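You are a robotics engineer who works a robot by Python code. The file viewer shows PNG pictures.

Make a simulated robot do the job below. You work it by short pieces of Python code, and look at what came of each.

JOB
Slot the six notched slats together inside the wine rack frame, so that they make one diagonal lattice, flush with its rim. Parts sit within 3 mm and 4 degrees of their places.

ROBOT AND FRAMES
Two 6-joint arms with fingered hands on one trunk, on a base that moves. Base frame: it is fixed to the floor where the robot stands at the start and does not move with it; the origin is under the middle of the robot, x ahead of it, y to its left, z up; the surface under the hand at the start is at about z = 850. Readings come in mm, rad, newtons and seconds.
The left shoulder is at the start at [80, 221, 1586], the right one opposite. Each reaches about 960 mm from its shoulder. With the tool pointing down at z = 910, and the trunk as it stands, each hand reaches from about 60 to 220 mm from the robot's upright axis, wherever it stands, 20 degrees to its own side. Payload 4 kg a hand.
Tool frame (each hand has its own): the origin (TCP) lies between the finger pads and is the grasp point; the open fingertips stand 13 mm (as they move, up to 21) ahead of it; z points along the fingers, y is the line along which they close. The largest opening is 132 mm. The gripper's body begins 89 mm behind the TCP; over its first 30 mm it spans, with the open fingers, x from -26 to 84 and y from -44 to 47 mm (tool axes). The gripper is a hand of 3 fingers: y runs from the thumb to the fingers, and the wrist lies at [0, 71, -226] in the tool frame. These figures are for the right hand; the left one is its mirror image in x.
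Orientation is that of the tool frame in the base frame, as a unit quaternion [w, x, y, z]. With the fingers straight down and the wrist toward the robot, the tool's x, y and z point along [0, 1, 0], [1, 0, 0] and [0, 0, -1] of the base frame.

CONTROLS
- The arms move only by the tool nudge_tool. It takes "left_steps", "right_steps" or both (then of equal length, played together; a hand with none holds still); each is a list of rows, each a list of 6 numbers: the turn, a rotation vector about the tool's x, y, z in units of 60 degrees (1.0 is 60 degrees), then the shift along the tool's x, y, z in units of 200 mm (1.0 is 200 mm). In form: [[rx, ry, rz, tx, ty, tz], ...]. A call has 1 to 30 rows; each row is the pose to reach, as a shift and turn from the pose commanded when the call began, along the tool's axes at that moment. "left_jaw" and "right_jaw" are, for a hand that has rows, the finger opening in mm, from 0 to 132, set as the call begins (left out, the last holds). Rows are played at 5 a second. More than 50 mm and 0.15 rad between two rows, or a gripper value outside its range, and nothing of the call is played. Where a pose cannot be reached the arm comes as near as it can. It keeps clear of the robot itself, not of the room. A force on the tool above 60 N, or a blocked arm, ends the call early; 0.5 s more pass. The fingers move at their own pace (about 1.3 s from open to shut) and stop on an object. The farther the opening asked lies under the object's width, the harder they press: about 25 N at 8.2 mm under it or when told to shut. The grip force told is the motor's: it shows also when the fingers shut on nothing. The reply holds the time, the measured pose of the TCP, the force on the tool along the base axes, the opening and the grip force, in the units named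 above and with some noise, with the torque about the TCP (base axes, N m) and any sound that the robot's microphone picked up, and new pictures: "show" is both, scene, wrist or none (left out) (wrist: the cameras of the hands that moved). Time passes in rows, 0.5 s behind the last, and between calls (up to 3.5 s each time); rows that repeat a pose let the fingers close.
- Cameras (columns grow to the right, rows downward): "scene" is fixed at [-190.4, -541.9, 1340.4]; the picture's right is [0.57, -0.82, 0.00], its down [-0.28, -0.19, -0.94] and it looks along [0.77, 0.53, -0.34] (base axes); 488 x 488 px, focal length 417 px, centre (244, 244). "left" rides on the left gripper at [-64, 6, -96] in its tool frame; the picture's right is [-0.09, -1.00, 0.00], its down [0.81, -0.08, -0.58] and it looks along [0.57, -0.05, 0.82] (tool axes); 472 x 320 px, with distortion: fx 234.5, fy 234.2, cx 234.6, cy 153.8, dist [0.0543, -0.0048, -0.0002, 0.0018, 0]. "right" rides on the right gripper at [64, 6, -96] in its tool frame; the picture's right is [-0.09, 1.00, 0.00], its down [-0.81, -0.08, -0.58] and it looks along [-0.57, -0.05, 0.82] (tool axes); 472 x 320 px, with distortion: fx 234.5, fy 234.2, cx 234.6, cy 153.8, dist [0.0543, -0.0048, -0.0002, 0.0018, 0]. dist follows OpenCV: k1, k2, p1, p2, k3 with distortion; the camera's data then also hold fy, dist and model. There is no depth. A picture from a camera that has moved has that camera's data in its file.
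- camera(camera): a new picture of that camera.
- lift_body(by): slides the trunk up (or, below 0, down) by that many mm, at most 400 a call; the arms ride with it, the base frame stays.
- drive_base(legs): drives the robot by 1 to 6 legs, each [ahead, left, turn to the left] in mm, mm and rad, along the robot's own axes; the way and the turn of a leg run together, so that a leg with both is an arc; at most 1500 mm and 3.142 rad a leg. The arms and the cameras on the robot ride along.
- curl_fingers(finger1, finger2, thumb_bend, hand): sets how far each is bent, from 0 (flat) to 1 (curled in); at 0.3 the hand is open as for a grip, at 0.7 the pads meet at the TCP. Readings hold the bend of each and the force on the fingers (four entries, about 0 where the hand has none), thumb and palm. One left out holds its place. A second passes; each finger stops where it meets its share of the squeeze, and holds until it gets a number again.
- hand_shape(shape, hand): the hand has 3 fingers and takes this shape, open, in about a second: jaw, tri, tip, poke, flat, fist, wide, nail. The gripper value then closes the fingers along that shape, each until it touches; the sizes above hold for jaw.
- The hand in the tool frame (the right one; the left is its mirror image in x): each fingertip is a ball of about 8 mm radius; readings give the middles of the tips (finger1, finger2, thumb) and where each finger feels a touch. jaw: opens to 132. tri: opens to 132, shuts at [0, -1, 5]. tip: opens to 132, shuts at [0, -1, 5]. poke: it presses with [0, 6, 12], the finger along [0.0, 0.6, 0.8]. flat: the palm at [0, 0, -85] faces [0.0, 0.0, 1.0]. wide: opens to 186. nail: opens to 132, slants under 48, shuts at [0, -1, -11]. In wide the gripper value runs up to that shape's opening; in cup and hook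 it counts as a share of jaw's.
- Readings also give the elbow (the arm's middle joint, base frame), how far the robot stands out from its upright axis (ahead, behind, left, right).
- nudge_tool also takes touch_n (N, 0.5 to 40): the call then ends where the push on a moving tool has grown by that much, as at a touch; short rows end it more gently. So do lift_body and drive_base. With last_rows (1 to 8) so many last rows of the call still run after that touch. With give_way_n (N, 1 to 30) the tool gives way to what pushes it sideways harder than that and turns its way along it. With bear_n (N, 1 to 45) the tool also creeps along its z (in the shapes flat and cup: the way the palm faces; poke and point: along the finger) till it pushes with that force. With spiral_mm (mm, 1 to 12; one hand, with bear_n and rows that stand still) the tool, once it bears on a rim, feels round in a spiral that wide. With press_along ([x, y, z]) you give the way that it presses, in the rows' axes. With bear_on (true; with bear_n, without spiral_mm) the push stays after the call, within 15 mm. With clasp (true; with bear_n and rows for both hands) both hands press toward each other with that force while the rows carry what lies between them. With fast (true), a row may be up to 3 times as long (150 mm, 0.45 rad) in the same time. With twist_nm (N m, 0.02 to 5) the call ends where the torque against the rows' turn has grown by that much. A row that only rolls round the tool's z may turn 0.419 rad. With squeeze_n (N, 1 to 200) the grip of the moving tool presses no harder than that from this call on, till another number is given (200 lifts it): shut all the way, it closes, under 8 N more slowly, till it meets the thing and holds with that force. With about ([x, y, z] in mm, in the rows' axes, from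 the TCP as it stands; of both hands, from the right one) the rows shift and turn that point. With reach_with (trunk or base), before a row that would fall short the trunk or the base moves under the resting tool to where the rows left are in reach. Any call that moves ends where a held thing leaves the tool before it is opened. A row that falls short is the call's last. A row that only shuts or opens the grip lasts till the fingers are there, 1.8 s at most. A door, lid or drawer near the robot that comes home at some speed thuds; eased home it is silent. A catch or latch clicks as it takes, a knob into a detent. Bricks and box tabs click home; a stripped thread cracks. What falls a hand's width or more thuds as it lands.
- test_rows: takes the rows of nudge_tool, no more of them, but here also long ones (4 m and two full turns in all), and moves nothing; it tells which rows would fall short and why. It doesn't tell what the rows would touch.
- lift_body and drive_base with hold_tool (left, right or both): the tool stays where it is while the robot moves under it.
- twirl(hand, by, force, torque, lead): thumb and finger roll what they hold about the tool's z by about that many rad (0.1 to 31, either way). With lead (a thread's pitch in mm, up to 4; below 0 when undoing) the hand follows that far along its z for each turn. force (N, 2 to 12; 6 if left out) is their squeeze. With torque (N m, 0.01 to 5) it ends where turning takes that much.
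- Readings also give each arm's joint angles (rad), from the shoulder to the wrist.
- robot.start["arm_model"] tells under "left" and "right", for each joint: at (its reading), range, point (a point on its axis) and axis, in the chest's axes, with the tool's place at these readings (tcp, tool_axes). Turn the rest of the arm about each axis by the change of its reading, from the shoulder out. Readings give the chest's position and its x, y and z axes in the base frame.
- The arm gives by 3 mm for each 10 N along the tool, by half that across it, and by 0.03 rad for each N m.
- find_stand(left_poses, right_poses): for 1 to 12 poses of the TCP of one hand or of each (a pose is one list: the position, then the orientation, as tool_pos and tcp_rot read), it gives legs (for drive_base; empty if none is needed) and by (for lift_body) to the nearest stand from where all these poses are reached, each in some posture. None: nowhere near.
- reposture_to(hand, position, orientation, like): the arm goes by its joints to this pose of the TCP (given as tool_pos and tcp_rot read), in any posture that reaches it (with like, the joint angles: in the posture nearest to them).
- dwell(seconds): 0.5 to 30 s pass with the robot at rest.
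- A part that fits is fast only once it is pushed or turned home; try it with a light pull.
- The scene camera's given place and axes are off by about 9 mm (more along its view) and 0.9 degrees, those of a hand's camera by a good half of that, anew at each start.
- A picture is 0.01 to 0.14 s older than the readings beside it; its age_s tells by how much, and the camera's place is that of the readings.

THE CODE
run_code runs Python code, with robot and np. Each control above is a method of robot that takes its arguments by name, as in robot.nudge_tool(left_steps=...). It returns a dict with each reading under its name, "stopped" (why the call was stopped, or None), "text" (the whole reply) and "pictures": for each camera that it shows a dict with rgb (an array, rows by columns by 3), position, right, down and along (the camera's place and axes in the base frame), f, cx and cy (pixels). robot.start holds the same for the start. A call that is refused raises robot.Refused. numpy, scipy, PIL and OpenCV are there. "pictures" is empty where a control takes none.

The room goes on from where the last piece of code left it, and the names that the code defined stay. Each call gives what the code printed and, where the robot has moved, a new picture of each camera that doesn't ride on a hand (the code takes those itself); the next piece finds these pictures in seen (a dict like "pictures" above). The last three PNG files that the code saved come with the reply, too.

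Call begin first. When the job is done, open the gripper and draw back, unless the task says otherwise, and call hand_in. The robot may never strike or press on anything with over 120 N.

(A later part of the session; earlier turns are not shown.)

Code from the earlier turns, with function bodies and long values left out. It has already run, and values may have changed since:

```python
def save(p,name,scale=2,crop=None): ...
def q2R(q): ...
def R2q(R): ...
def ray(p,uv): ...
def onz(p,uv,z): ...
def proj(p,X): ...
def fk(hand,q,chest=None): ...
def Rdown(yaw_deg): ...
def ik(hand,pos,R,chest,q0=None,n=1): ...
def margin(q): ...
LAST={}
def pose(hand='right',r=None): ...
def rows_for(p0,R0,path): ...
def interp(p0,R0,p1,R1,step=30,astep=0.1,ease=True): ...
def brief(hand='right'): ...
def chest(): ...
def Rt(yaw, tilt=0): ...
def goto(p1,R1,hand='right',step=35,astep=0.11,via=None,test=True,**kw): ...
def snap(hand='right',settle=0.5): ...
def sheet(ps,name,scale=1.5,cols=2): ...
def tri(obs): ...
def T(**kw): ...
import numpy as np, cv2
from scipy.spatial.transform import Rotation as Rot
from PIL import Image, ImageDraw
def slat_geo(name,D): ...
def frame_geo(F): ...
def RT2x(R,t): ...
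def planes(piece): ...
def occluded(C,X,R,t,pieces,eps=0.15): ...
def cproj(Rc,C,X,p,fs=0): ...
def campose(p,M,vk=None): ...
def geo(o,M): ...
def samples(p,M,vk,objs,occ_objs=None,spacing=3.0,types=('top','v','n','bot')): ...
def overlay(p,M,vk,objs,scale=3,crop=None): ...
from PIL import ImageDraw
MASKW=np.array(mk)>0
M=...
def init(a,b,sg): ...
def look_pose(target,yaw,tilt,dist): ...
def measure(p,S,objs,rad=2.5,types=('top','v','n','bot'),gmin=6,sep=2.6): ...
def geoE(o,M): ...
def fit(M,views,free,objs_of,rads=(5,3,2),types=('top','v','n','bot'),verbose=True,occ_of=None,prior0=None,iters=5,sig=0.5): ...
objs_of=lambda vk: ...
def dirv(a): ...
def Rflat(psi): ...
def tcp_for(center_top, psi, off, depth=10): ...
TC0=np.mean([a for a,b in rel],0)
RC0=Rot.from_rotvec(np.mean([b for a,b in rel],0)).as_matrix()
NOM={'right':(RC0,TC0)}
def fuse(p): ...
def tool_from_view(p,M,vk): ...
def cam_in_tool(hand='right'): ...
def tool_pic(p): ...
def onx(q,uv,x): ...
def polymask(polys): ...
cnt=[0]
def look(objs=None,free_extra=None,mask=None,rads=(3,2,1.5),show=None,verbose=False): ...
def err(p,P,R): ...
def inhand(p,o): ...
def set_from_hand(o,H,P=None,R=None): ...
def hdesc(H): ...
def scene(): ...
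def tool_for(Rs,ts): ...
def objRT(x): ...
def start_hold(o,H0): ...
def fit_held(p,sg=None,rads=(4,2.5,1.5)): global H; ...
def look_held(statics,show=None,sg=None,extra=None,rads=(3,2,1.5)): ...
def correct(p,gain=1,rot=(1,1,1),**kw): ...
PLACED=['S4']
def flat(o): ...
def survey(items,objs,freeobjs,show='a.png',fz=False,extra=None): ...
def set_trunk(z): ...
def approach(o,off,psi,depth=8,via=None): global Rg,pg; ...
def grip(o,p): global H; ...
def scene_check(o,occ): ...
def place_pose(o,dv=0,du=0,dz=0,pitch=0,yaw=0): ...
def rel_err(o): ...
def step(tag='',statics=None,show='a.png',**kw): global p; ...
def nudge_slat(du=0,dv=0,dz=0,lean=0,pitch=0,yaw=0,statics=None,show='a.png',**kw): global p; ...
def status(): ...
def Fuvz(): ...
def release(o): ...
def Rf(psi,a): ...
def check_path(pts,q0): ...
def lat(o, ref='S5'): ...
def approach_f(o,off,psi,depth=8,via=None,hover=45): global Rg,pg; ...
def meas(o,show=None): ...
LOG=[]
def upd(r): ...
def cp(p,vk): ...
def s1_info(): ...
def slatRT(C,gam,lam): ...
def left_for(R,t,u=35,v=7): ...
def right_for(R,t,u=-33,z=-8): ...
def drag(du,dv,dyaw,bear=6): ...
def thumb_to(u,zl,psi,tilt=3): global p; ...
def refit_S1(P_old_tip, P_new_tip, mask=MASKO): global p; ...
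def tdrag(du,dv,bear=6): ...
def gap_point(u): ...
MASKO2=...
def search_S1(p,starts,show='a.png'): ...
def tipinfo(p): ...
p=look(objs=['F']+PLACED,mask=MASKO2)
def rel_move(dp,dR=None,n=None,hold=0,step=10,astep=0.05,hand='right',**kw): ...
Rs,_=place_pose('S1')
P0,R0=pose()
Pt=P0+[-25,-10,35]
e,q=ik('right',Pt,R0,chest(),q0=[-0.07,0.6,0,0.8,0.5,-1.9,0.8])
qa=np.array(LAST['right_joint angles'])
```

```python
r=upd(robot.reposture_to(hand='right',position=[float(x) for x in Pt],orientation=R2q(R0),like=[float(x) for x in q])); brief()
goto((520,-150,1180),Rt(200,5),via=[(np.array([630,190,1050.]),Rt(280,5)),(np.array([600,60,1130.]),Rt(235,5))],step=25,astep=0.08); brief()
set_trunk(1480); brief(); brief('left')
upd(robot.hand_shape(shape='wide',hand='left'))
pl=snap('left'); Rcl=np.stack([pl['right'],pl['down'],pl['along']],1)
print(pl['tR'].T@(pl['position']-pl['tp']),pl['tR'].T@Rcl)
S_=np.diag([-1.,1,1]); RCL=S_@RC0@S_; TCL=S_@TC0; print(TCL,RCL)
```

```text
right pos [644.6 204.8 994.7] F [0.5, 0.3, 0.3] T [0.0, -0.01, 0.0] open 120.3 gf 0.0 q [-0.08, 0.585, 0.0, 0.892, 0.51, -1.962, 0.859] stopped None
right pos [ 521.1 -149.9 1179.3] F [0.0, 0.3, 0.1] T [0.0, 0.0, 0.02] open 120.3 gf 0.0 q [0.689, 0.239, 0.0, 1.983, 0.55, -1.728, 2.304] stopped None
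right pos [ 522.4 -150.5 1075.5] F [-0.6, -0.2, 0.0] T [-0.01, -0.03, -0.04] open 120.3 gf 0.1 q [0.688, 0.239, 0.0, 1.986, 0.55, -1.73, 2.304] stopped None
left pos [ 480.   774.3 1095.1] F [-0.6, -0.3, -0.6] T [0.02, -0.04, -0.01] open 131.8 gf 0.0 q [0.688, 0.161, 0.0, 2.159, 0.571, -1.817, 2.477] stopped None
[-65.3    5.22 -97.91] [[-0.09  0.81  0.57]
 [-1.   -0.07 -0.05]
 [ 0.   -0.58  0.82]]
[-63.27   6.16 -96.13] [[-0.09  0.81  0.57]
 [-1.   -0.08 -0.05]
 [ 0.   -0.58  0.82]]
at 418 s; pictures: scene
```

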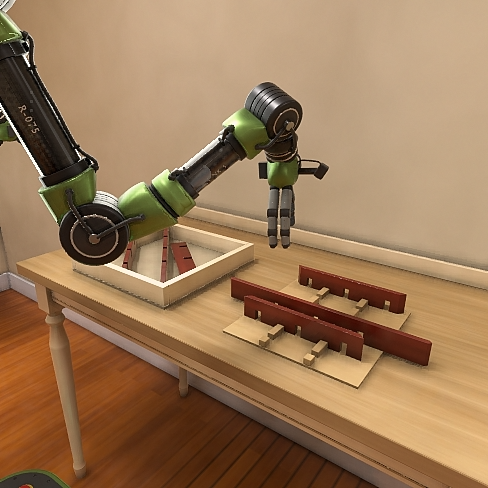

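```python
NOM['left']=(RCL,TCL)
def look_poseL(target,yaw,tilt,dist):
    R=Rt(yaw,-tilt); Rc=R@RCL; C=np.array(target,float)-Rc[:,2]*dist
    return C-R@TCL,R
MASKWL=MASKW[:,::-1].copy()
VL={}
for name,tg,yaw,tilt,dist in [('l1',(600,380,906),150,25,280),('l2',(620,290,906),135,30,300),('l3',(650,270,890),90,20,220),('l4',(660,250,880),135,5,220),('l5',(560,330,900),110,25,200)]:
    pos,R=look_poseL(tg,yaw,tilt,dist); print(pos); assert pos[2]>965
    try:
        goto(pos,R,hand='left',step=25,astep=0.08); VL[name]=fuse(snap('left')); VL[name]['mask']=MASKWL
    except RuntimeError: pass
fr={'he_left':[5,5,5,10,10,10,0]}
SD,det=fit(M,VL,fr,lambda k:['F']+PLACED,rads=(9,6,4),occ_of=lambda k:['S1'],types=('top',))
fr.update({'v_'+k:[.4,.4,.4,1,1,1] for k in VL}); fr['S1']=[2,2,0,1,0,0]; fr['b_left']=[1]
SD,det=fit(M,VL,fr,lambda k:['F','S1']+PLACED,rads=(3,2,1.5))
print(M['he_left'],SD['he_left'],M['b_left']); s1_info()
for k in VL: print(k,M['v_'+k])
sheet([overlay(p,M,a,['F','S1']+PLACED,2) for a,p in VL.items()],'a.png',1)
```

```text
[ 608.43  411.92 1067.5 ]
[ 626.85  310.59 1089.56]
[680.3  275.48 990.23]
[695.17 292.92 968.98]
[575.39 340.31 982.83]
rad 9 n 2925 med|e| 0.539 out 0.27
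rad 6 n 3012 med|e| 0.463 out 0.2
rad 4 n 3064 med|e| 0.447 out 0.2
rad 3 n 6328 med|e| 0.228 out 0.11
rad 2 n 6276 med|e| 0.219 out 0.06
rad 1.5 n 6195 med|e| 0.216 out 0.05
[-2.96  1.06 -2.69 -3.81 -2.86  2.63  0.  ] [0.2  0.2  0.18 0.53 0.53 0.47 0.  ] [0.]
S1 centre [657.79 255.7  863.  ] along 5.815150458946571 offset from diagonal 51.008715432842266 gap to S5 21.008715432842266 yaw err 6.42542655859031
l1 [-0.15  0.28 -0.57  0.01  0.75  0.21]
l2 [ 0.27 -0.23  0.28 -0.32  0.23 -0.57]
l3 [-0.67  0.98  0.15  0.71 -0.26  0.53]
l4 [ 0.27 -0.31  0.25 -1.17 -0.3   0.71]
l5 [ 0.69 -0.25 -0.02  0.38 -1.08 -0.56]
at 436 s; pictures: scene, a.png
```

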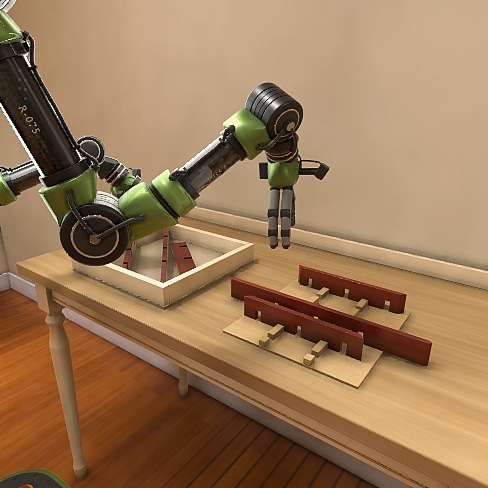

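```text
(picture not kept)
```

```python
def lookL(objs,free_extra=None,mask=None,rads=(3,2,1.5),show=None):
    p=fuse(snap('left')); p['mask']=mask
    cnt[0]+=1; vk='k%d'%cnt[0]
    fr={'v_'+vk:[.45,.45,.45,1.1,1.1,1.1]}; fr.update(free_extra or {})
    SD,det=fit(M,{vk:p},fr,lambda k:objs,rads=rads,verbose=False,occ_of=lambda k:['S1'])
    p['vk']=vk; p['SD']=SD; p['P'],p['R']=tool_from_view(p,M,vk)
    if show: Image.fromarray(overlay(p,M,vk,objs,3)).save(show)
    return p
MASKOL=MASKO2[:,::-1].copy()
goto((640,260,1000),Rdown(135),hand='left',step=20,astep=0.07)
upd(robot.hand_shape(shape='jaw',hand='left')); upd(robot.nudge_tool(left_steps=[[0]*6]*3,left_jaw=120)); print(LAST['left_fingertips'])
set_trunk(1440); brief('left'); brief()
FM=np.mean(LAST['left_fingertips'][:2],0)
a,g,n=gap_point(-28); print(g)
tip=a-n*11.5; tip[2]=867.5; RgL=Rdown(135.5); PgL=tip-RgL@FM; print(PgL)
goto(PgL+[0,0,70],RgL,hand='left',step=12,astep=0.05)
for h,gn in((55,1),(22,1),(22,0.6)):
    p=lookL(['F','S1']+PLACED,mask=MASKOL); e,a=err(p,PgL+[0,0,h],RgL); print(e,a*1000)
    r=rel_move(e*gn,Rot.from_rotvec(a*.6).as_matrix(),hand='left',touch_n=2)
    if r['stopped']: print(r['stopped']); break
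p=lookL(['F','S1']+PLACED,mask=MASKOL,show='a.png'); print(err(p,PgL,RgL)); brief('left')
```

```text
[[-11.8, 68.7, 5.2], [11.8, 67.5, 4.1], [-0.3, -68.8, 4.1]]
left pos [640.7 259.3 960.2] F [-1.0, -0.8, -1.2] T [-0.03, 0.01, -0.02] open 120.1 gf 0.0 q [-0.48, 0.429, 0.0, 1.466, 0.208, -1.225, 2.829] stopped None
right pos [ 521.4 -150.3 1036. ] F [0.5, 0.2, 0.6] T [0.03, -0.03, 0.03] open 120.3 gf 0.1 q [0.688, 0.237, 0.0, 1.988, 0.55, -1.728, 2.306] stopped None
24.502954223916277
[661.3  210.94 872.15]
[ -0.74  -0.88 -15.76] [4.32 2.64 1.96]
[ -0.75   0.16 -32.74] [4.13 2.09 2.83]
[ 0.69 -1.23 -0.21] [ 2.21  0.97 -7.05]
(array([  0.33,   0.53, -22.18]), array([0., 0., 0.]))
left pos [659.8 209.3 893.4] F [-0.7, 0.1, 0.6] T [0.0, -0.02, -0.01] open 120.1 gf 0.1 q [-0.543, 0.538, 0.0, 1.096, 0.187, -0.953, 2.85] stopped None
at 449 s; pictures: scene, a.png
```

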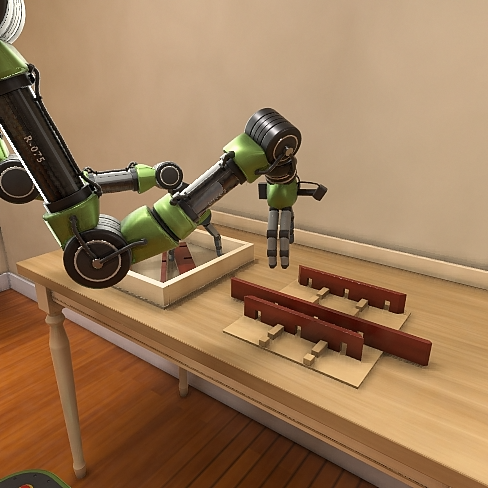

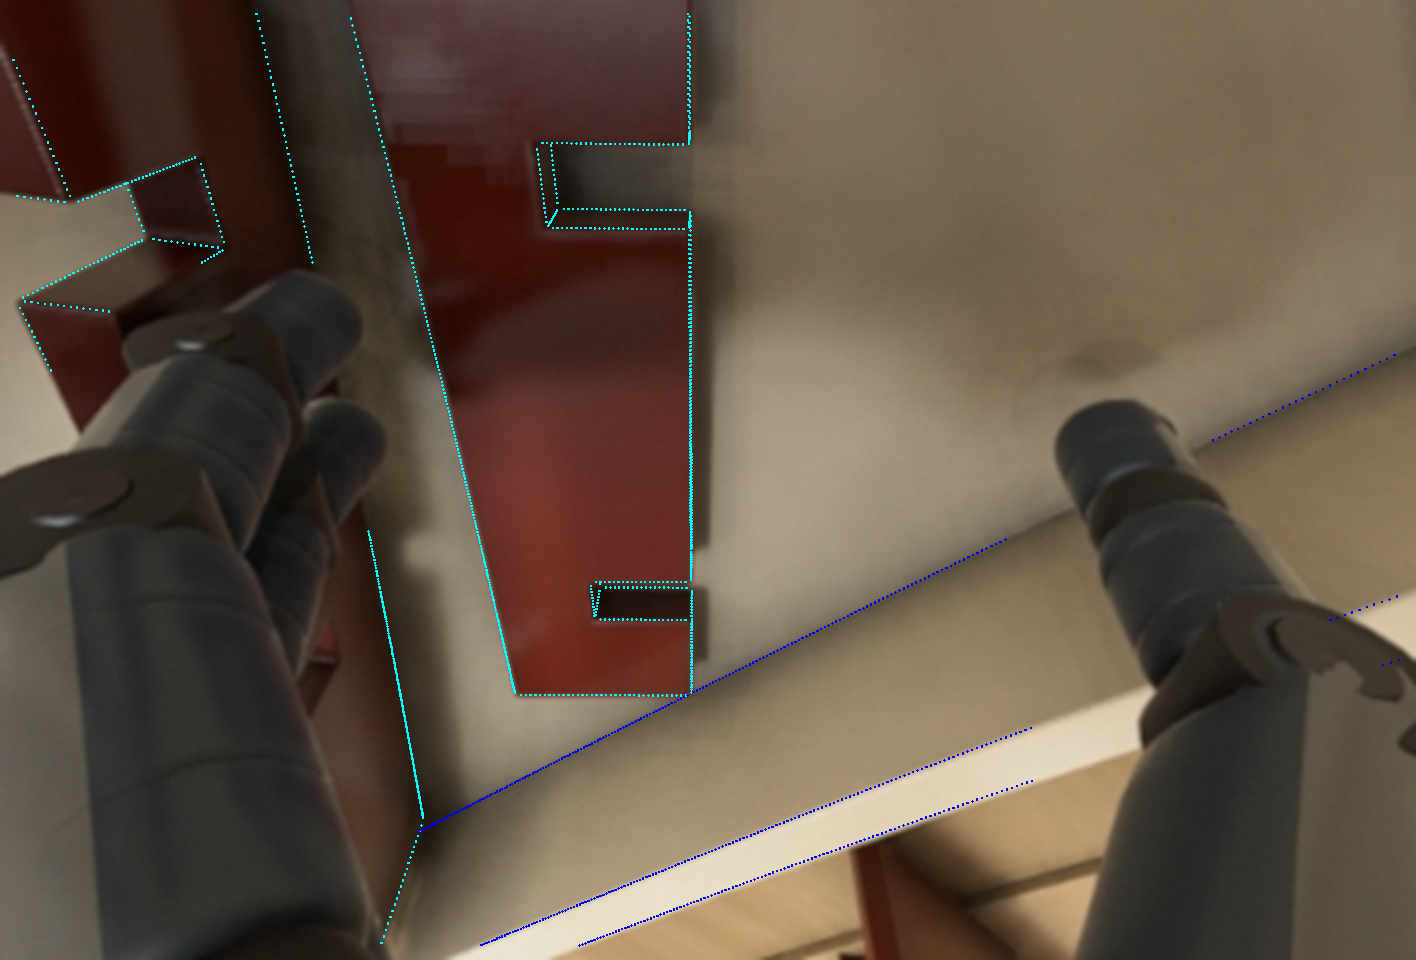

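```python
e,a=err(p,PgL,RgL); r=rel_move(e,hand='left',n=10,touch_n=2); brief('left'); print(LAST['left_finger forces'])
Rs,_=place_pose('S1')
if not r['stopped']:
    r=rel_move(Rs@np.array([2,-3,0]),hand='left',n=2,touch_n=4)
    r=rel_move(Rs@np.array([45,-2,0]),hand='left',n=10,touch_n=4); brief('left')
    r=rel_move(Rs@np.array([0,-6,0]),hand='left',n=4,touch_n=4); brief('left')
p=lookL(['F']+PLACED,mask=MASKOL)
search_S1(p,[(a,b,c) for a in (0,4) for b,c in ((8,-2),(11,-3.5),(11,-5),(13,-4))])
```

```text
left pos [660.  210.5 871.2] F [0.1, 0.4, -0.7] T [0.0, 0.01, 0.02] open 120.1 gf 0.1 q [-0.539, 0.545, 0.0, 1.018, 0.199, -0.885, 2.831] stopped None
[0.1, 0.0, 0.1, 0.0, 0.2, 0.0]
left pos [697.8 238.6 871. ] F [-0.9, 0.9, 0.7] T [0.01, 0.01, -0.01] open 120.2 gf 0.0 q [-0.466, 0.616, 0.0, 0.897, 0.267, -0.853, 2.721] stopped None
left pos [701.9 234.5 871.6] F [0.9, 0.7, -0.2] T [0.01, 0.02, -0.02] open 120.2 gf 0.0 q [-0.468, 0.639, 0.0, 0.859, 0.269, -0.838, 2.717] stopped None
score 198
S1 centre [666.34 248.89 863.  ] along 7.312794603960239 offset from diagonal 61.83810878331368 gap to S5 31.83810878331368 yaw err 3.4830618005888283
at 457 s; pictures: scene, a.png
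```

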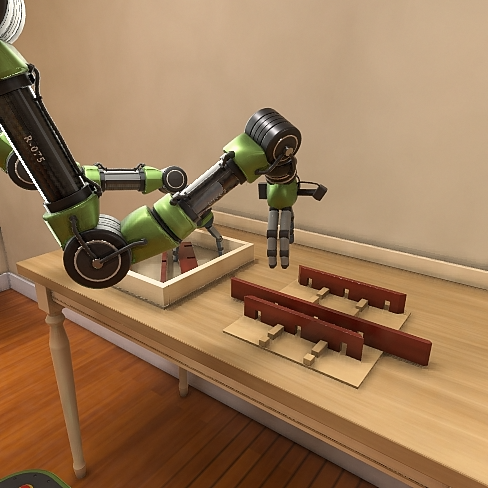

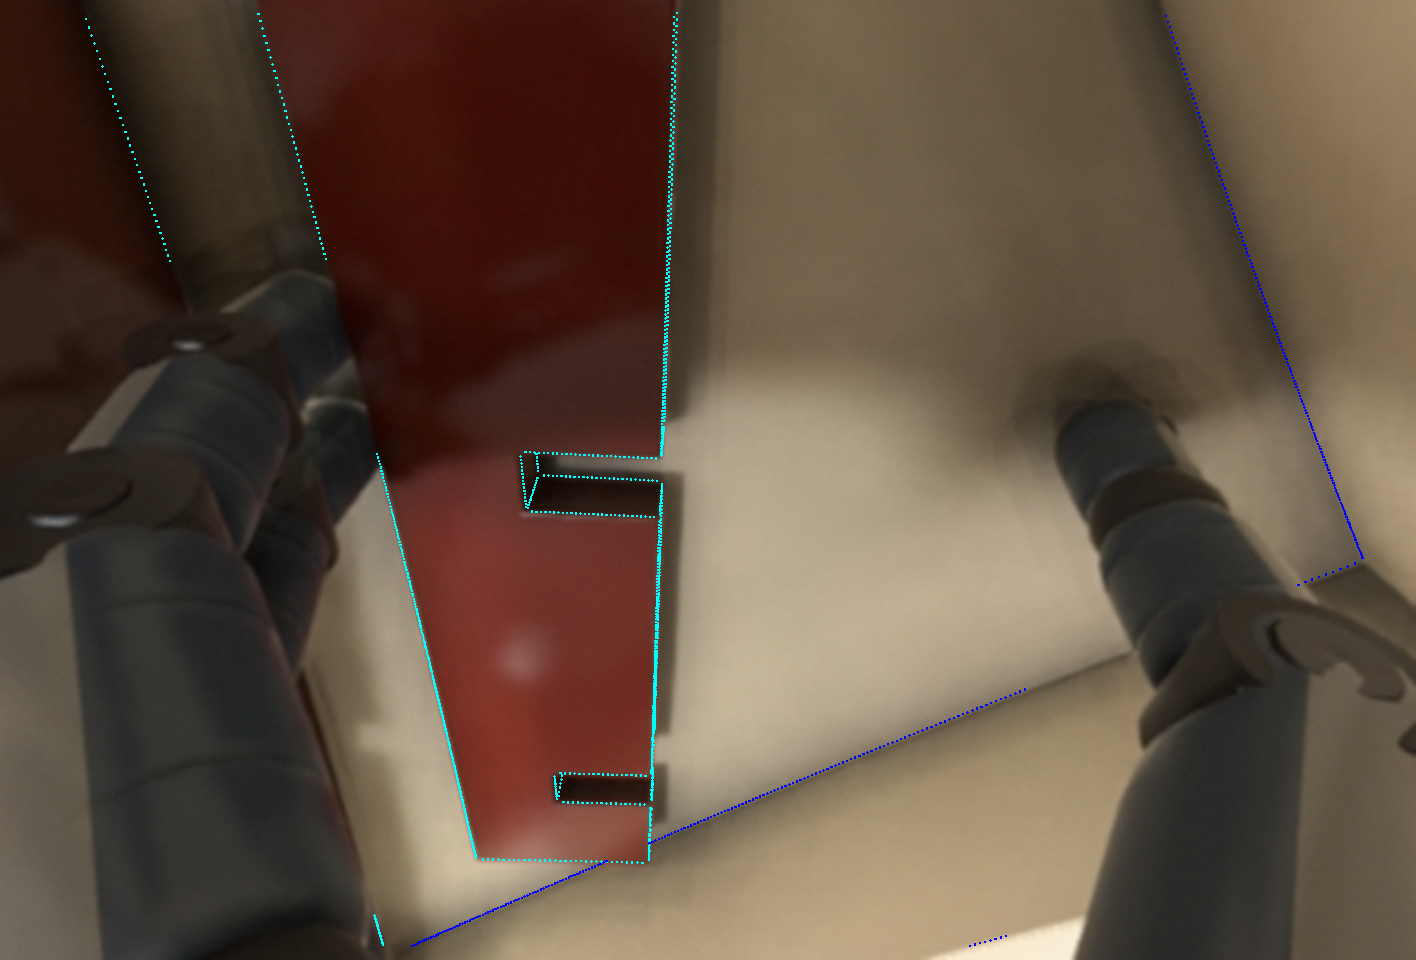

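```python
r=rel_move(Rs@np.array([6,0,0]),Rot.from_euler('z',-1.5,degrees=True).as_matrix(),hand='left',n=3,touch_n=4)
r=rel_move(Rs@np.array([-2,-9,0]),hand='left',n=9,touch_n=3); brief('left'); print(LAST['left_finger forces'])
p=lookL(['F']+PLACED,mask=MASKOL)
search_S1(p,[(a,b,c) for a in (0,-4,-7) for b,c in ((7,-1),(7,-3),(5,-2))])
print([round(gap_point(u)[1],1) for u in(-137,0,35,137)])
```

```text
left pos [712.3 231.4 871.8] F [0.7, -0.5, -0.5] T [0.01, 0.03, -0.02] open 120.6 gf 0.1 q [-0.466, 0.691, 0.0, 0.768, 0.298, -0.81, 2.669] stopped None
[0.4, 0.0, 0.0, 0.0, 0.0, 0.0]
score 182
S1 centre [671.9  240.79 863.  ] along 5.758067144557494 offset from diagonal 71.53945997564207 gap to S5 41.539459975642075 yaw err 3.2882232041792463
[np.float64(49.9), np.float64(41.7), np.float64(39.7), np.float64(33.6)]
at 461 s; pictures: scene, a.png
```

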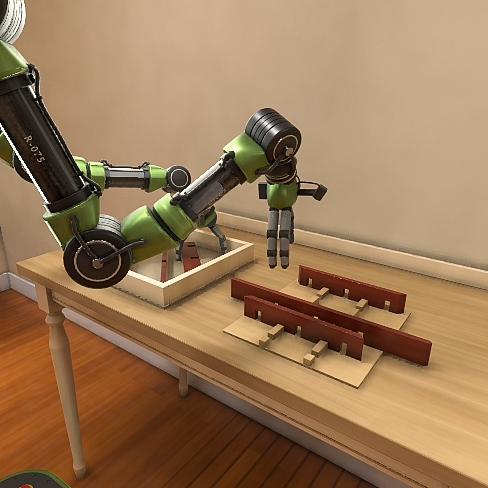

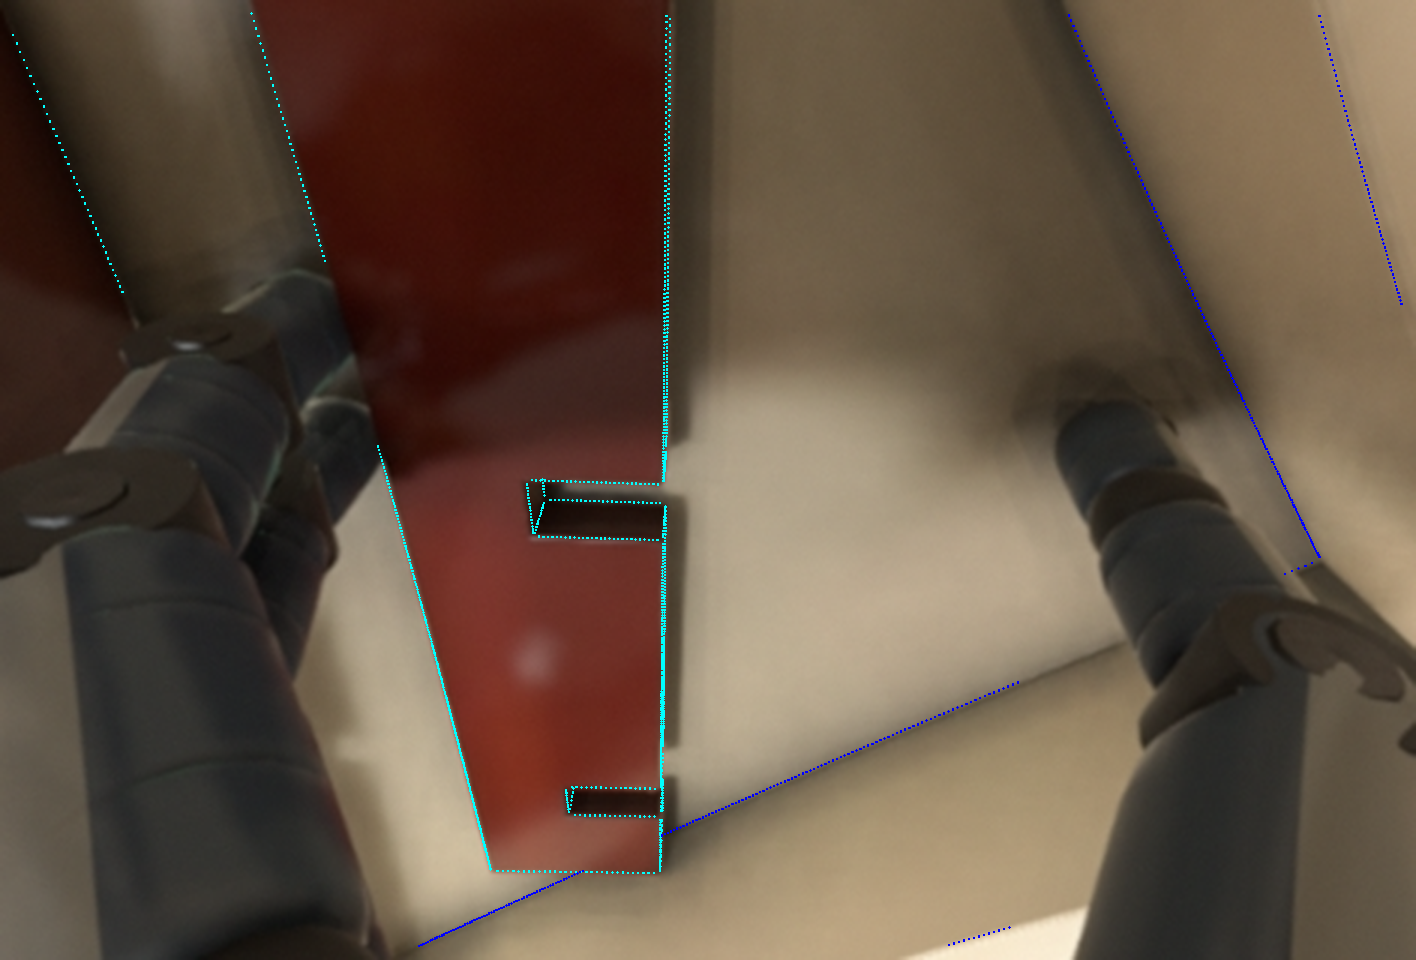

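```python
rel_move(Rs@np.array([0,2,0])+[0,0,24],hand='left',n=6,touch_n=3)
upd(robot.nudge_tool(left_steps=[[0]*6]*5,left_jaw=57)); print(LAST['left_fingertips'],LAST['left_opening'])
MASKL=polymask([[(0,320),(0,210),(25,155),(85,140),(120,102),(165,95),(178,115),(178,165),(150,190),(128,245),(128,320)],[(282,140),(305,124),(345,150),(385,182),(445,210),(460,320),(340,320),(335,240),(290,170)]])
p=lookL(['F','S1']+PLACED,mask=MASKL,free_extra={'S1':[2,2,0,1,0,0]}); s1_info()
q=tool_pic(p); im=Image.fromarray(p['rgb']).resize((472*3,320*3),Image.LANCZOS); d=ImageDraw.Draw(im)
for u,v in (proj(q,LAST['left_fingertips'])+.5)*3: d.ellipse([u-3,v-3,u+3,v+3],fill='yellow')
for y in range(30,75,10):
    for z in range(-50,0,10):
        u,v=(proj(q,[-22,y,z])[0]+.5)*3; d.ellipse([u-2,v-2,u+2,v+2],fill='lime'); d.text((u+3,v),f'{y},{z}',fill='lime')
im.save('a.png')
```

```text
[[-12.0, 36.1, 5.6], [12.1, 37.1, 4.9], [0.1, -36.9, 4.4]] 56.4
S1 centre [671.93 240.37 863.  ] along 5.49270087598897 offset from diagonal 71.86960644061554 gap to S5 41.86960644061554 yaw err 3.166396700132836
at 465 s; pictures: scene, a.png
```

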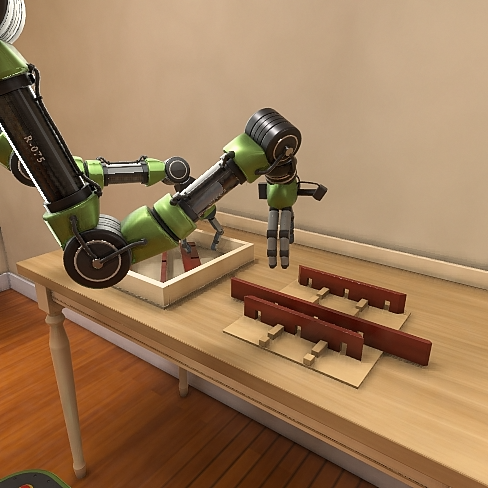

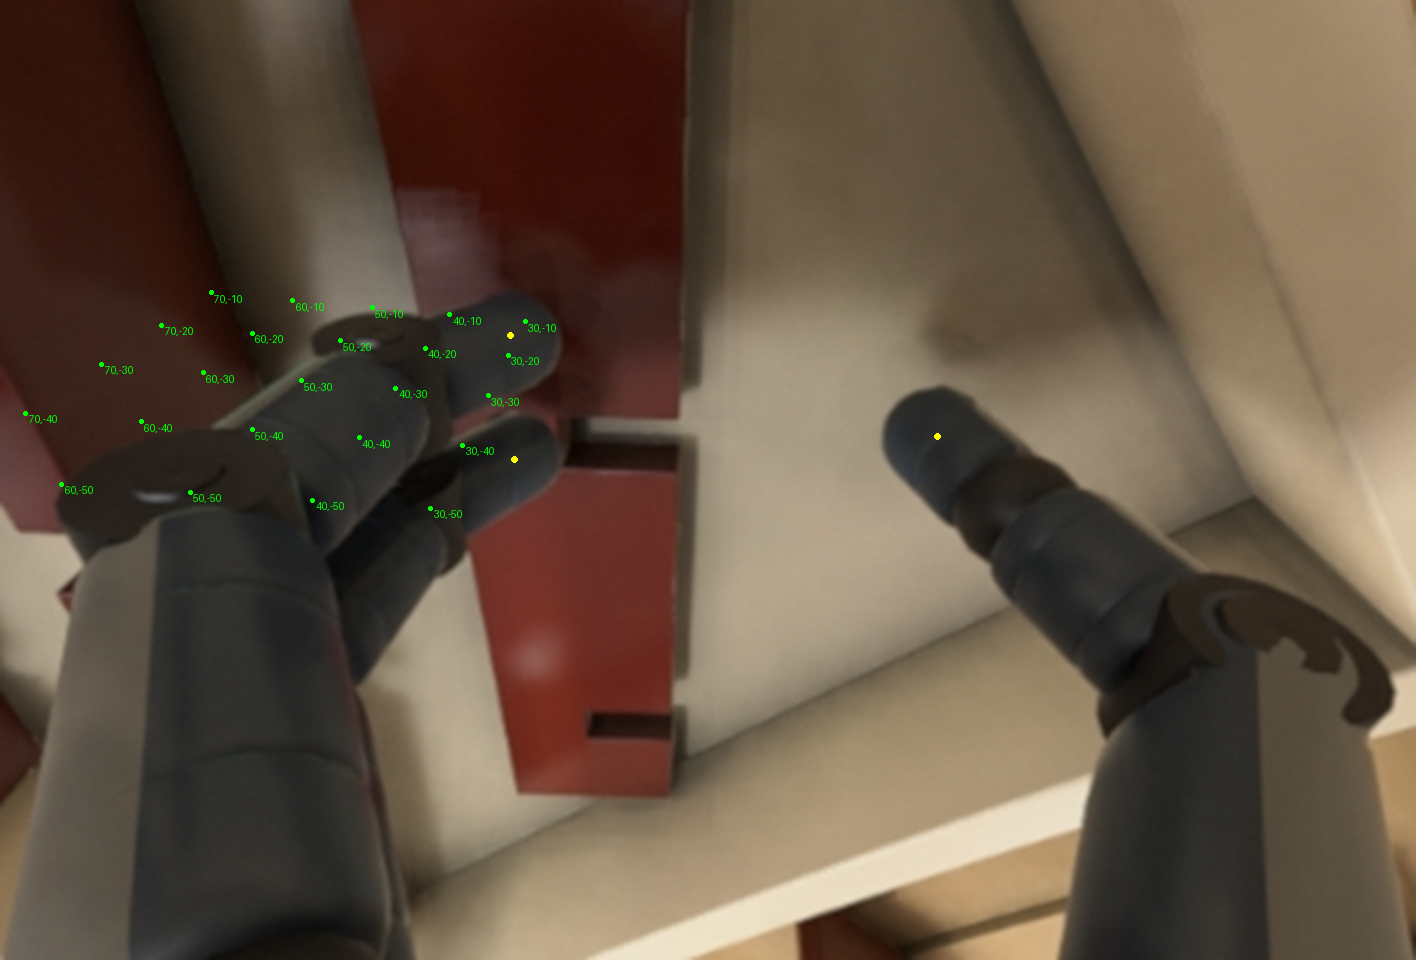

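```python
R_,t_=objRT(M['S1']); PgL,RgL=left_for(R_,t_,u=28); PgL[2]=872
for h,gn in((20,1),(14,0.8)):
    e,a=err(p,PgL+[0,0,h],RgL); print(e,a*1000)
    r=rel_move(e*gn,Rot.from_rotvec(a*.8).as_matrix(),hand='left',step=5,touch_n=2)
    p=lookL(['F','S1']+PLACED,mask=MASKL)
e,a=err(p,PgL+[0,0,3],RgL); print(e,a*1000)
r=rel_move(e*[.6,.6,1],hand='left',n=8,touch_n=2); brief('left'); print(LAST['left_finger forces'])
r=rel_move([0,0,-7],hand='left',n=7,touch_n=2); brief('left'); print(LAST['left_finger forces'])
r=upd(robot.nudge_tool(left_steps=[[0]*6]*4,bear_n=3)); brief('left'); print(LAST['left_finger forces'],LAST['left_fingertips'],LAST.get('left_touch'))
p=lookL(['F','S1']+PLACED,mask=MASKL,show='a.png'); print(err(p,PgL,RgL)); print([p['P']+p['R']@np.array(t) for t in LAST['left_fingertips']])
```

```text
[-19.54  28.31  -3.06] [-0.85 -1.07 47.01]
[ 0.26 -0.07 -6.7 ] [-4.22 -3.23 13.88]
[  0.09   0.27 -11.96] [ 1.01  0.46 -3.44]
left pos [691.  260.9 875. ] F [-0.1, 0.4, -0.2] T [0.0, 0.0, -0.02] open 56.4 gf 0.0 q [-0.44, 0.552, 0.0, 1.021, 0.255, -0.911, 2.74] stopped None
[0.1, 0.0, 0.0, 0.0, 0.1, 0.1]
left pos [692.1 261.  872.6] F [0.2, -0.2, 0.2] T [0.0, -0.01, 0.04] open 56.4 gf 0.0 q [-0.44, 0.555, 0.0, 1.005, 0.257, -0.901, 2.738] stopped stopped in row 5 (left hand): the force on the tool changed by as much as was asked; the commanded pose now lies on the row's line, as far along as the tool got
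[0.4, 0.1, 0.0, 0.0, 0.0, 0.0]
left pos [691.7 260.9 872.3] F [-0.1, 0.6, 4.2] T [0.14, 0.09, -0.02] open 56.6 gf 0.1 q [-0.44, 0.557, 0.0, 1.0, 0.257, -0.899, 2.737] stopped None
[4.0, 0.1, 0.1, 0.1, 0.0, 0.0] [[-12.1, 37.9, 5.3], [12.1, 37.1, 4.9], [0.1, -36.9, 4.4]] [[-12.2, 37.6, 15.3], None, None]
(array([-0.88, -0.36, -0.9 ]), array([-0., -0., -0.]))
[array([672.57, 295.85, 867.72]), array([656.63, 277.62, 868.12]), array([718.88, 235.85, 868.39])]
at 474 s; pictures: scene, a.png
```

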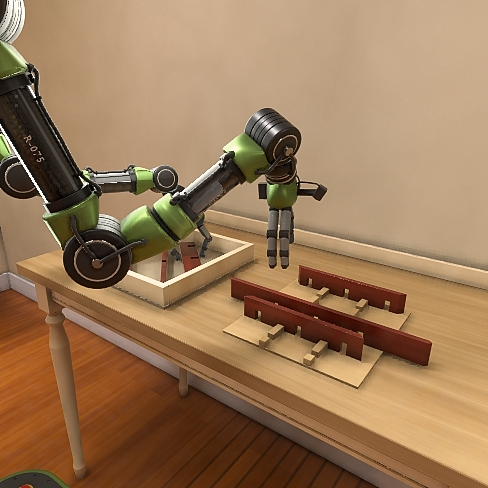

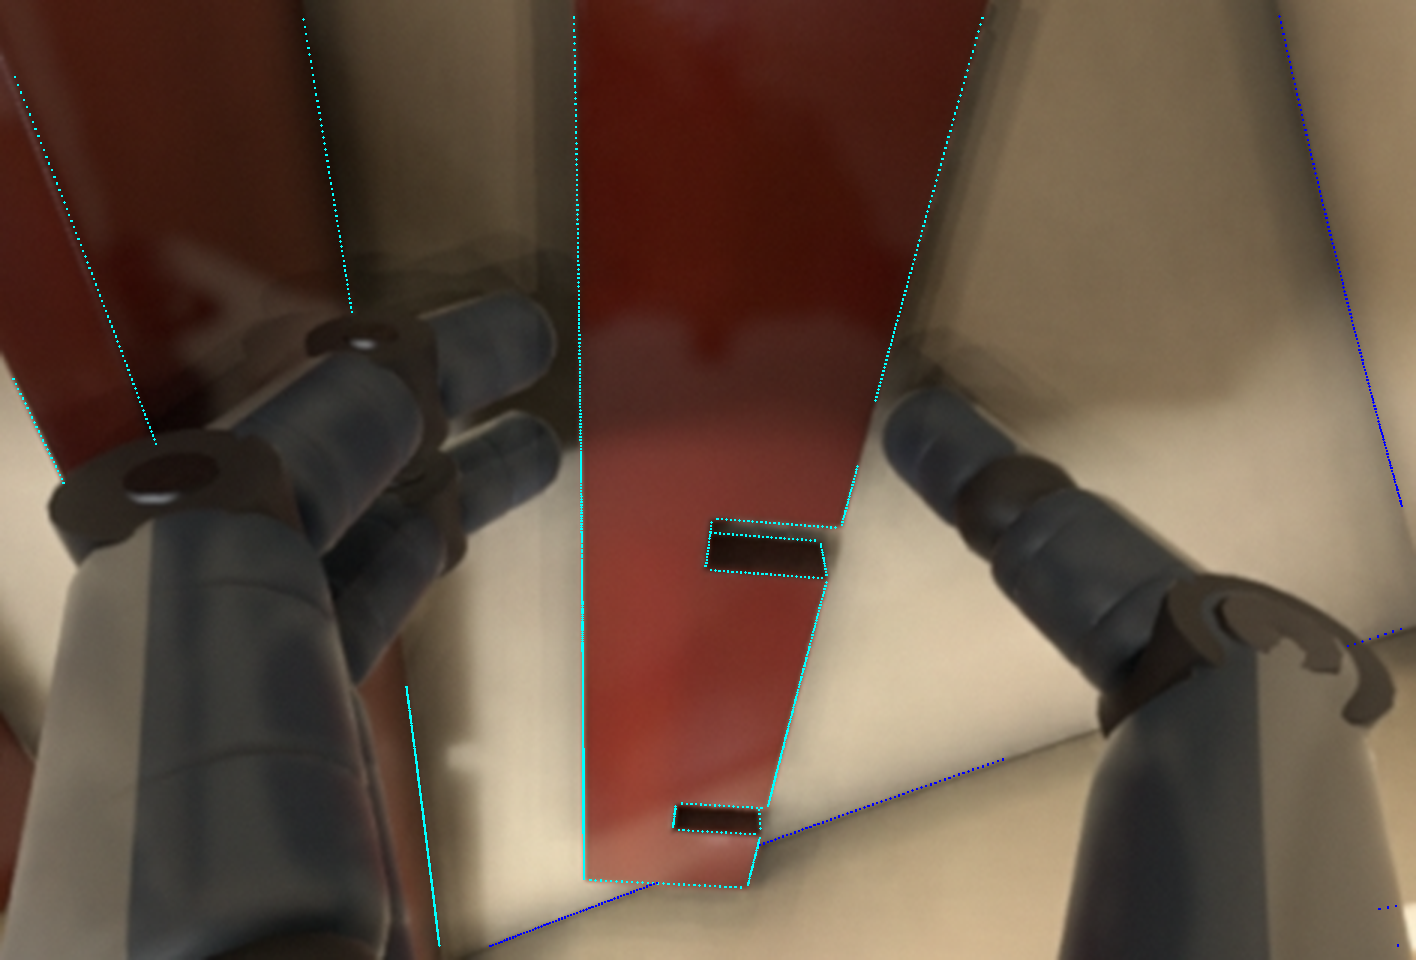

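```python
HL=inhand(p,'S1'); print(HL)
r=upd(robot.nudge_tool(left_steps=[[0]*6]*5,left_jaw=0,bear_n=3)); brief('left'); print(LAST['left_finger forces'],LAST['left_fingertips'],LAST.get('left_touch'))
MASKLH=polymask([[(0,320),(0,210),(25,155),(85,138),(125,100),(175,93),(190,115),(190,165),(160,190),(135,245),(135,320)],[(280,140),(300,122),(345,150),(385,182),(445,210),(460,320),(335,320),(328,240),(284,170)]])
def lookL_held(statics,show='a.png',rads=(5,3,1.5)):
    global HL
    upd(robot.dwell(seconds=0.5)); P,R=pose('left'); M['S1']=RT2x(R@HL[0],P+R@HL[1])
    p=lookL(statics+['S1'],mask=MASKLH,free_extra={'S1':[2,2,1,2,2,2]},rads=rads,show=show); HL=inhand(p,'S1')
    print('S1',M['S1'],'in hand',HL[1],np.degrees(Rot.from_matrix(HL[0]@np.array([[-1,0,0],[0,0,-1],[0,-1,0.]]).T).as_rotvec()),'F',LAST['left_mean force'],LAST.get('left_touch')); return p
p=lookL_held(['F']+PLACED)
r=rel_move([0,0,5]+Rs@np.array([0,1,0]),hand='left',n=5); brief('left')
p=lookL_held(['F']+PLACED)
```

```text
(array([[-1.,  0.,  0.],
       [-0.,  0., -1.],
       [-0., -1., -0.]]), array([ 28.95, -24.54,   9.83]))
left pos [691.6 260.8 872.1] F [1.4, 0.8, 2.0] T [0.05, 0.02, 0.01] open 46.0 gf 24.9 q [-0.44, 0.555, 0.0, 1.004, 0.257, -0.901, 2.738] stopped None
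[13.3, 14.2, 0.1, 0.0, 24.7, 0.0] [[-11.4, 31.5, 5.1], [12.3, 32.2, 5.2], [-1.0, -29.1, 3.0]] [[-12.4, 26.8, 5.7], [11.3, 27.4, 5.6], [0.2, -22.6, 2.4]]
S1 [688.29 224.18 863.96  47.03  88.53   0.23] in hand [ 29.18 -23.1    8.79] [ 1.55  0.06 -0.17] F [0.83, 0.0, 2.95] [[-12.2, 27.1, 5.6], [11.6, 26.8, 5.9], [-0.3, -22.5, 3.0]]
left pos [690.7 261.4 875.9] F [0.0, -0.1, -0.5] T [0.0, -0.04, 0.03] open 46.0 gf 25.1 q [-0.44, 0.546, 0.0, 1.028, 0.255, -0.913, 2.742] stopped None
S1 [688.47 224.9  867.37  47.1   88.02  -0.61] in hand [ 29.04 -23.12   9.  ] [ 1.97 -0.78 -0.16] F [-0.06, 0.15, -0.81] [[-12.1, 26.4, 4.9], [10.2, 26.7, 4.9], [-0.5, -23.3, 3.3]]
at 479 s; pictures: scene, a.png
```

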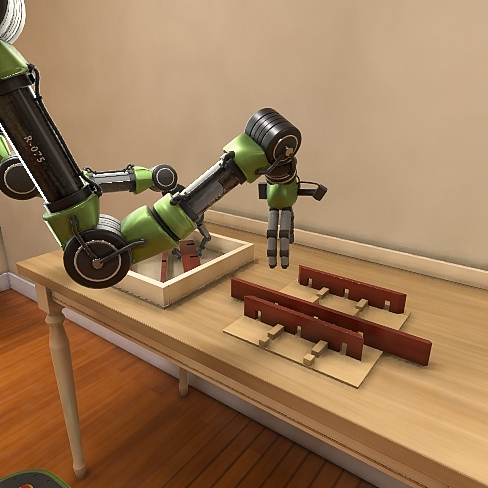

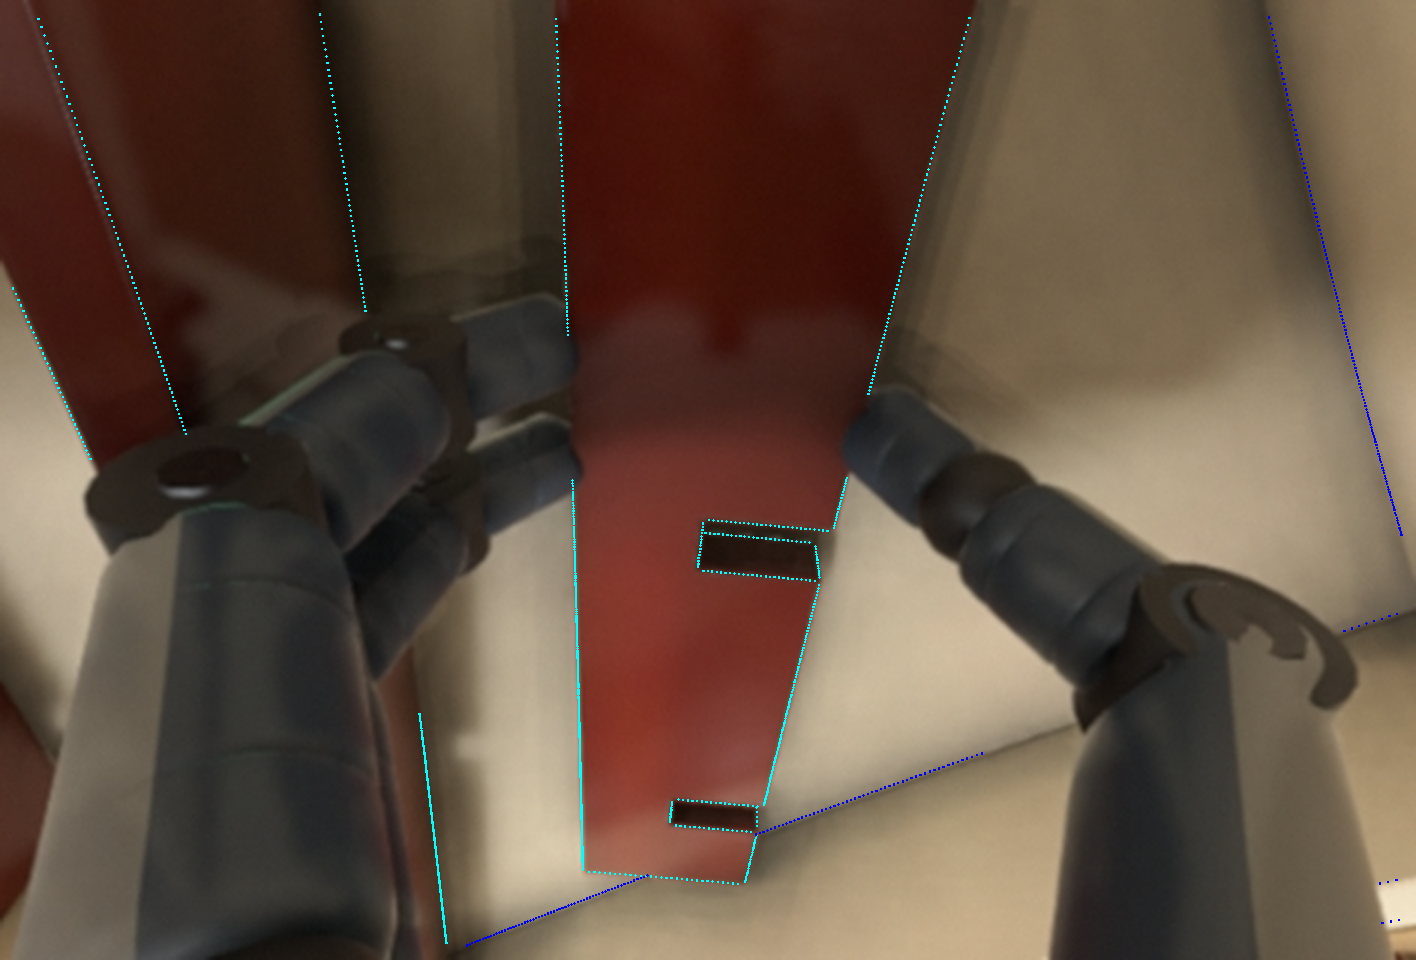

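```python
r=rel_move([0,0,8],hand='left',n=4)
for i in range(3):
    upd(robot.dwell(seconds=4)); p=lookL_held(['F']+PLACED); print(LAST['left_opening'],LAST['left_fingertips'])
```

```text
S1 [688.65 224.64 875.8   47.05  88.44  -1.53] in hand [ 28.86 -23.77   9.56] [ 1.53 -1.65 -0.11] F [0.0, -0.37, -0.69] [[-11.8, 26.2, 3.9], [12.6, 25.8, 5.2], [0.6, -23.8, 3.1]]
45.7 [[-12.5, 31.1, 5.5], [11.1, 30.6, 5.2], [-0.3, -30.0, 3.1]]
S1 [688.63 224.61 875.65  47.05  88.79  -1.51] in hand [ 28.92 -23.77   9.71] [ 1.18 -1.64 -0.11] F [0.02, -0.1, -1.08] [[-11.9, 26.4, 3.7], [11.6, 26.1, 4.6], [0.1, -24.1, 3.3]]
45.7 [[-12.5, 31.1, 5.5], [11.1, 30.6, 5.2], [-0.3, -30.0, 3.1]]
S1 [689.08 224.22 875.45  47.13  89.78  -1.07] in hand [ 28.86 -24.35   9.93] [ 0.19 -1.2  -0.22] F [-0.18, -0.08, -1.0] [[-10.9, 25.1, 3.8], [11.1, 24.4, 4.9], [-0.1, -25.1, 3.7]]
45.7 [[-11.5, 31.6, 3.9], [11.6, 30.2, 4.2], [-0.2, -30.4, 3.3]]
at 496 s; pictures: scene, a.png
```

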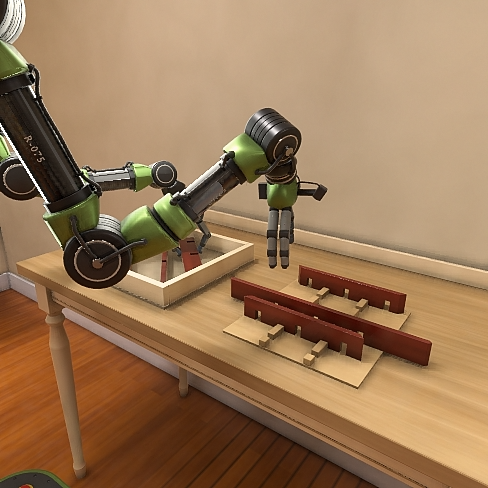

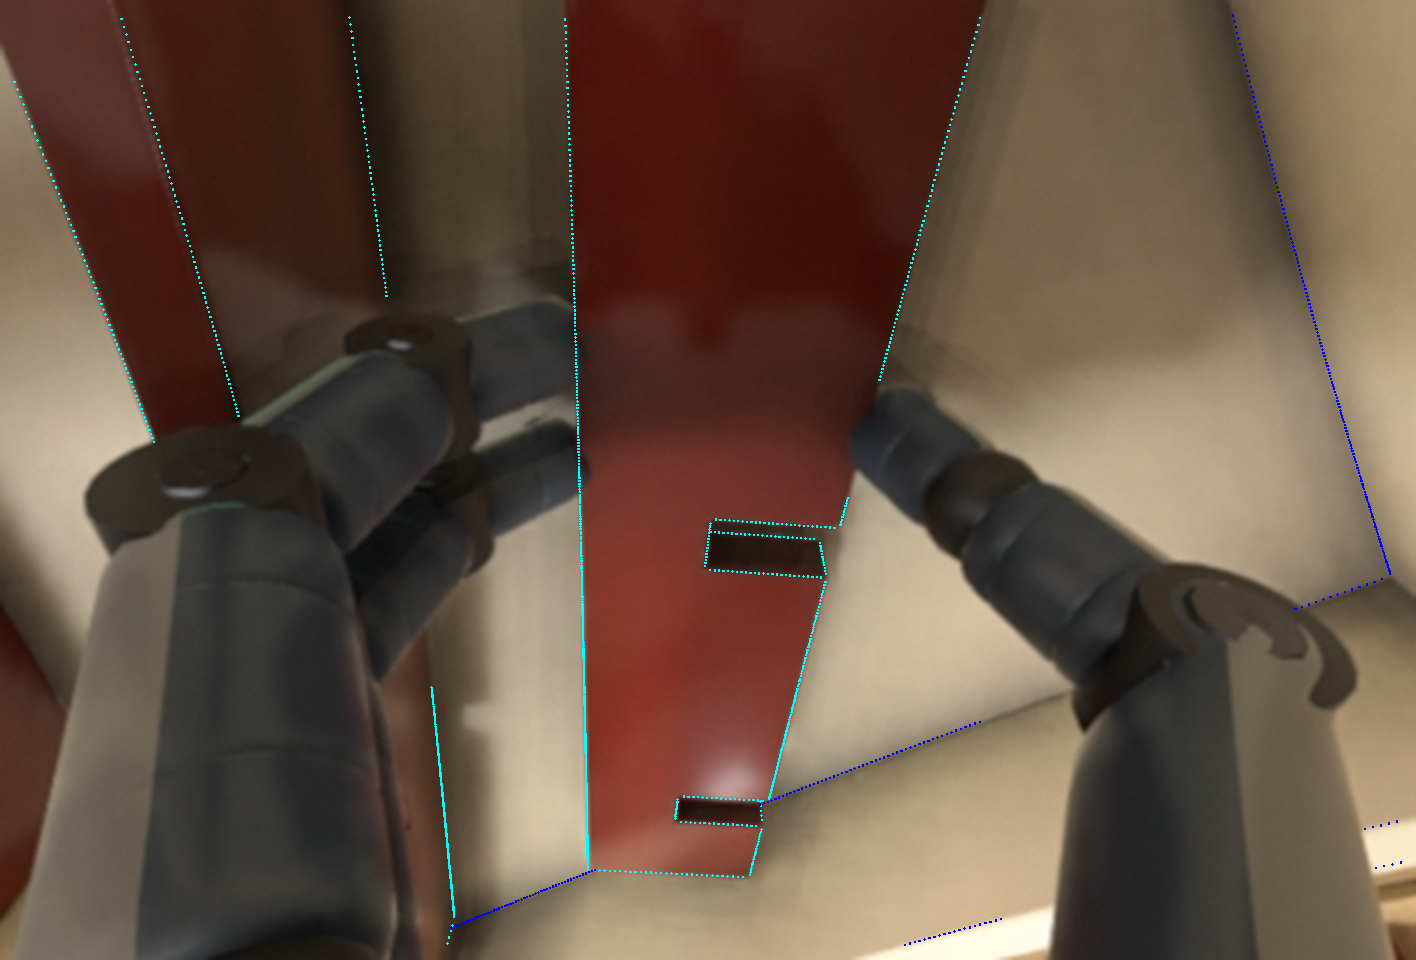

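```python
r=rel_move([0,0,46],hand='left',n=10,touch_n=4); brief('left')
p=lookL_held(['F']+PLACED)
tS=M['F'][:3]+Rs@np.array([0,-153,0]); tS[2]=906.3+6+5
Rt_,tt_=slatRT(tS,43.57,90)
def goL(Rs_,ts_,**kw):
    R=Rs_@HL[0].T; P=ts_-R@HL[1]; e,a=err(p,P,R); print('move',e,np.degrees(a)); return rel_move(e,Rot.from_rotvec(a).as_matrix(),hand='left',**kw)
print(ik('left',*left_for(Rt_,tt_,u=28),chest(),q0=LAST['left_joint angles']))
goL(Rt_,tt_+[0,0,3],step=6,touch_n=4); p=lookL_held(['F']+PLACED); s1_info()
```

```text
left pos [690.1 261.8 929.8] F [-0.6, 0.3, -0.8] T [0.01, -0.04, -0.01] open 45.7 gf 24.8 q [-0.44, 0.543, 0.0, 1.194, 0.229, -1.07, 2.789] stopped None
S1 [689.1  224.52 920.6   47.15  89.75  -1.16] in hand [ 28.57 -24.28   9.91] [ 0.21 -1.22 -0.17] F [-0.19, 0.19, -0.73] [[-11.9, 24.1, 3.0], [10.5, 24.1, 5.5], [0.4, -25.8, 4.0]]
(np.float64(3.147420671960206e-13), array([-0.47,  0.75,  0.  ,  0.8 ,  0.28, -0.9 ,  2.7 ]))
move [ 37.29 -46.74  -0.78] [-0.65  0.99 -3.58]
S1 [723.75 177.33 920.41  43.38  89.82  -0.03] in hand [ 28.76 -24.3    9.97] [ 0.15 -1.27 -0.2 ] F [-0.1, -0.08, -0.88] [[-12.6, 25.0, 3.3], [10.5, 24.8, 5.2], [0.5, -24.9, 3.4]]
S1 centre [706.58 195.5  920.33] along -0.38996925680614924 offset from diagonal 128.30289324570262 gap to S5 98.30289324570262 yaw err -0.1855931585269488
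at 503 s; pictures: scene, a.png
```

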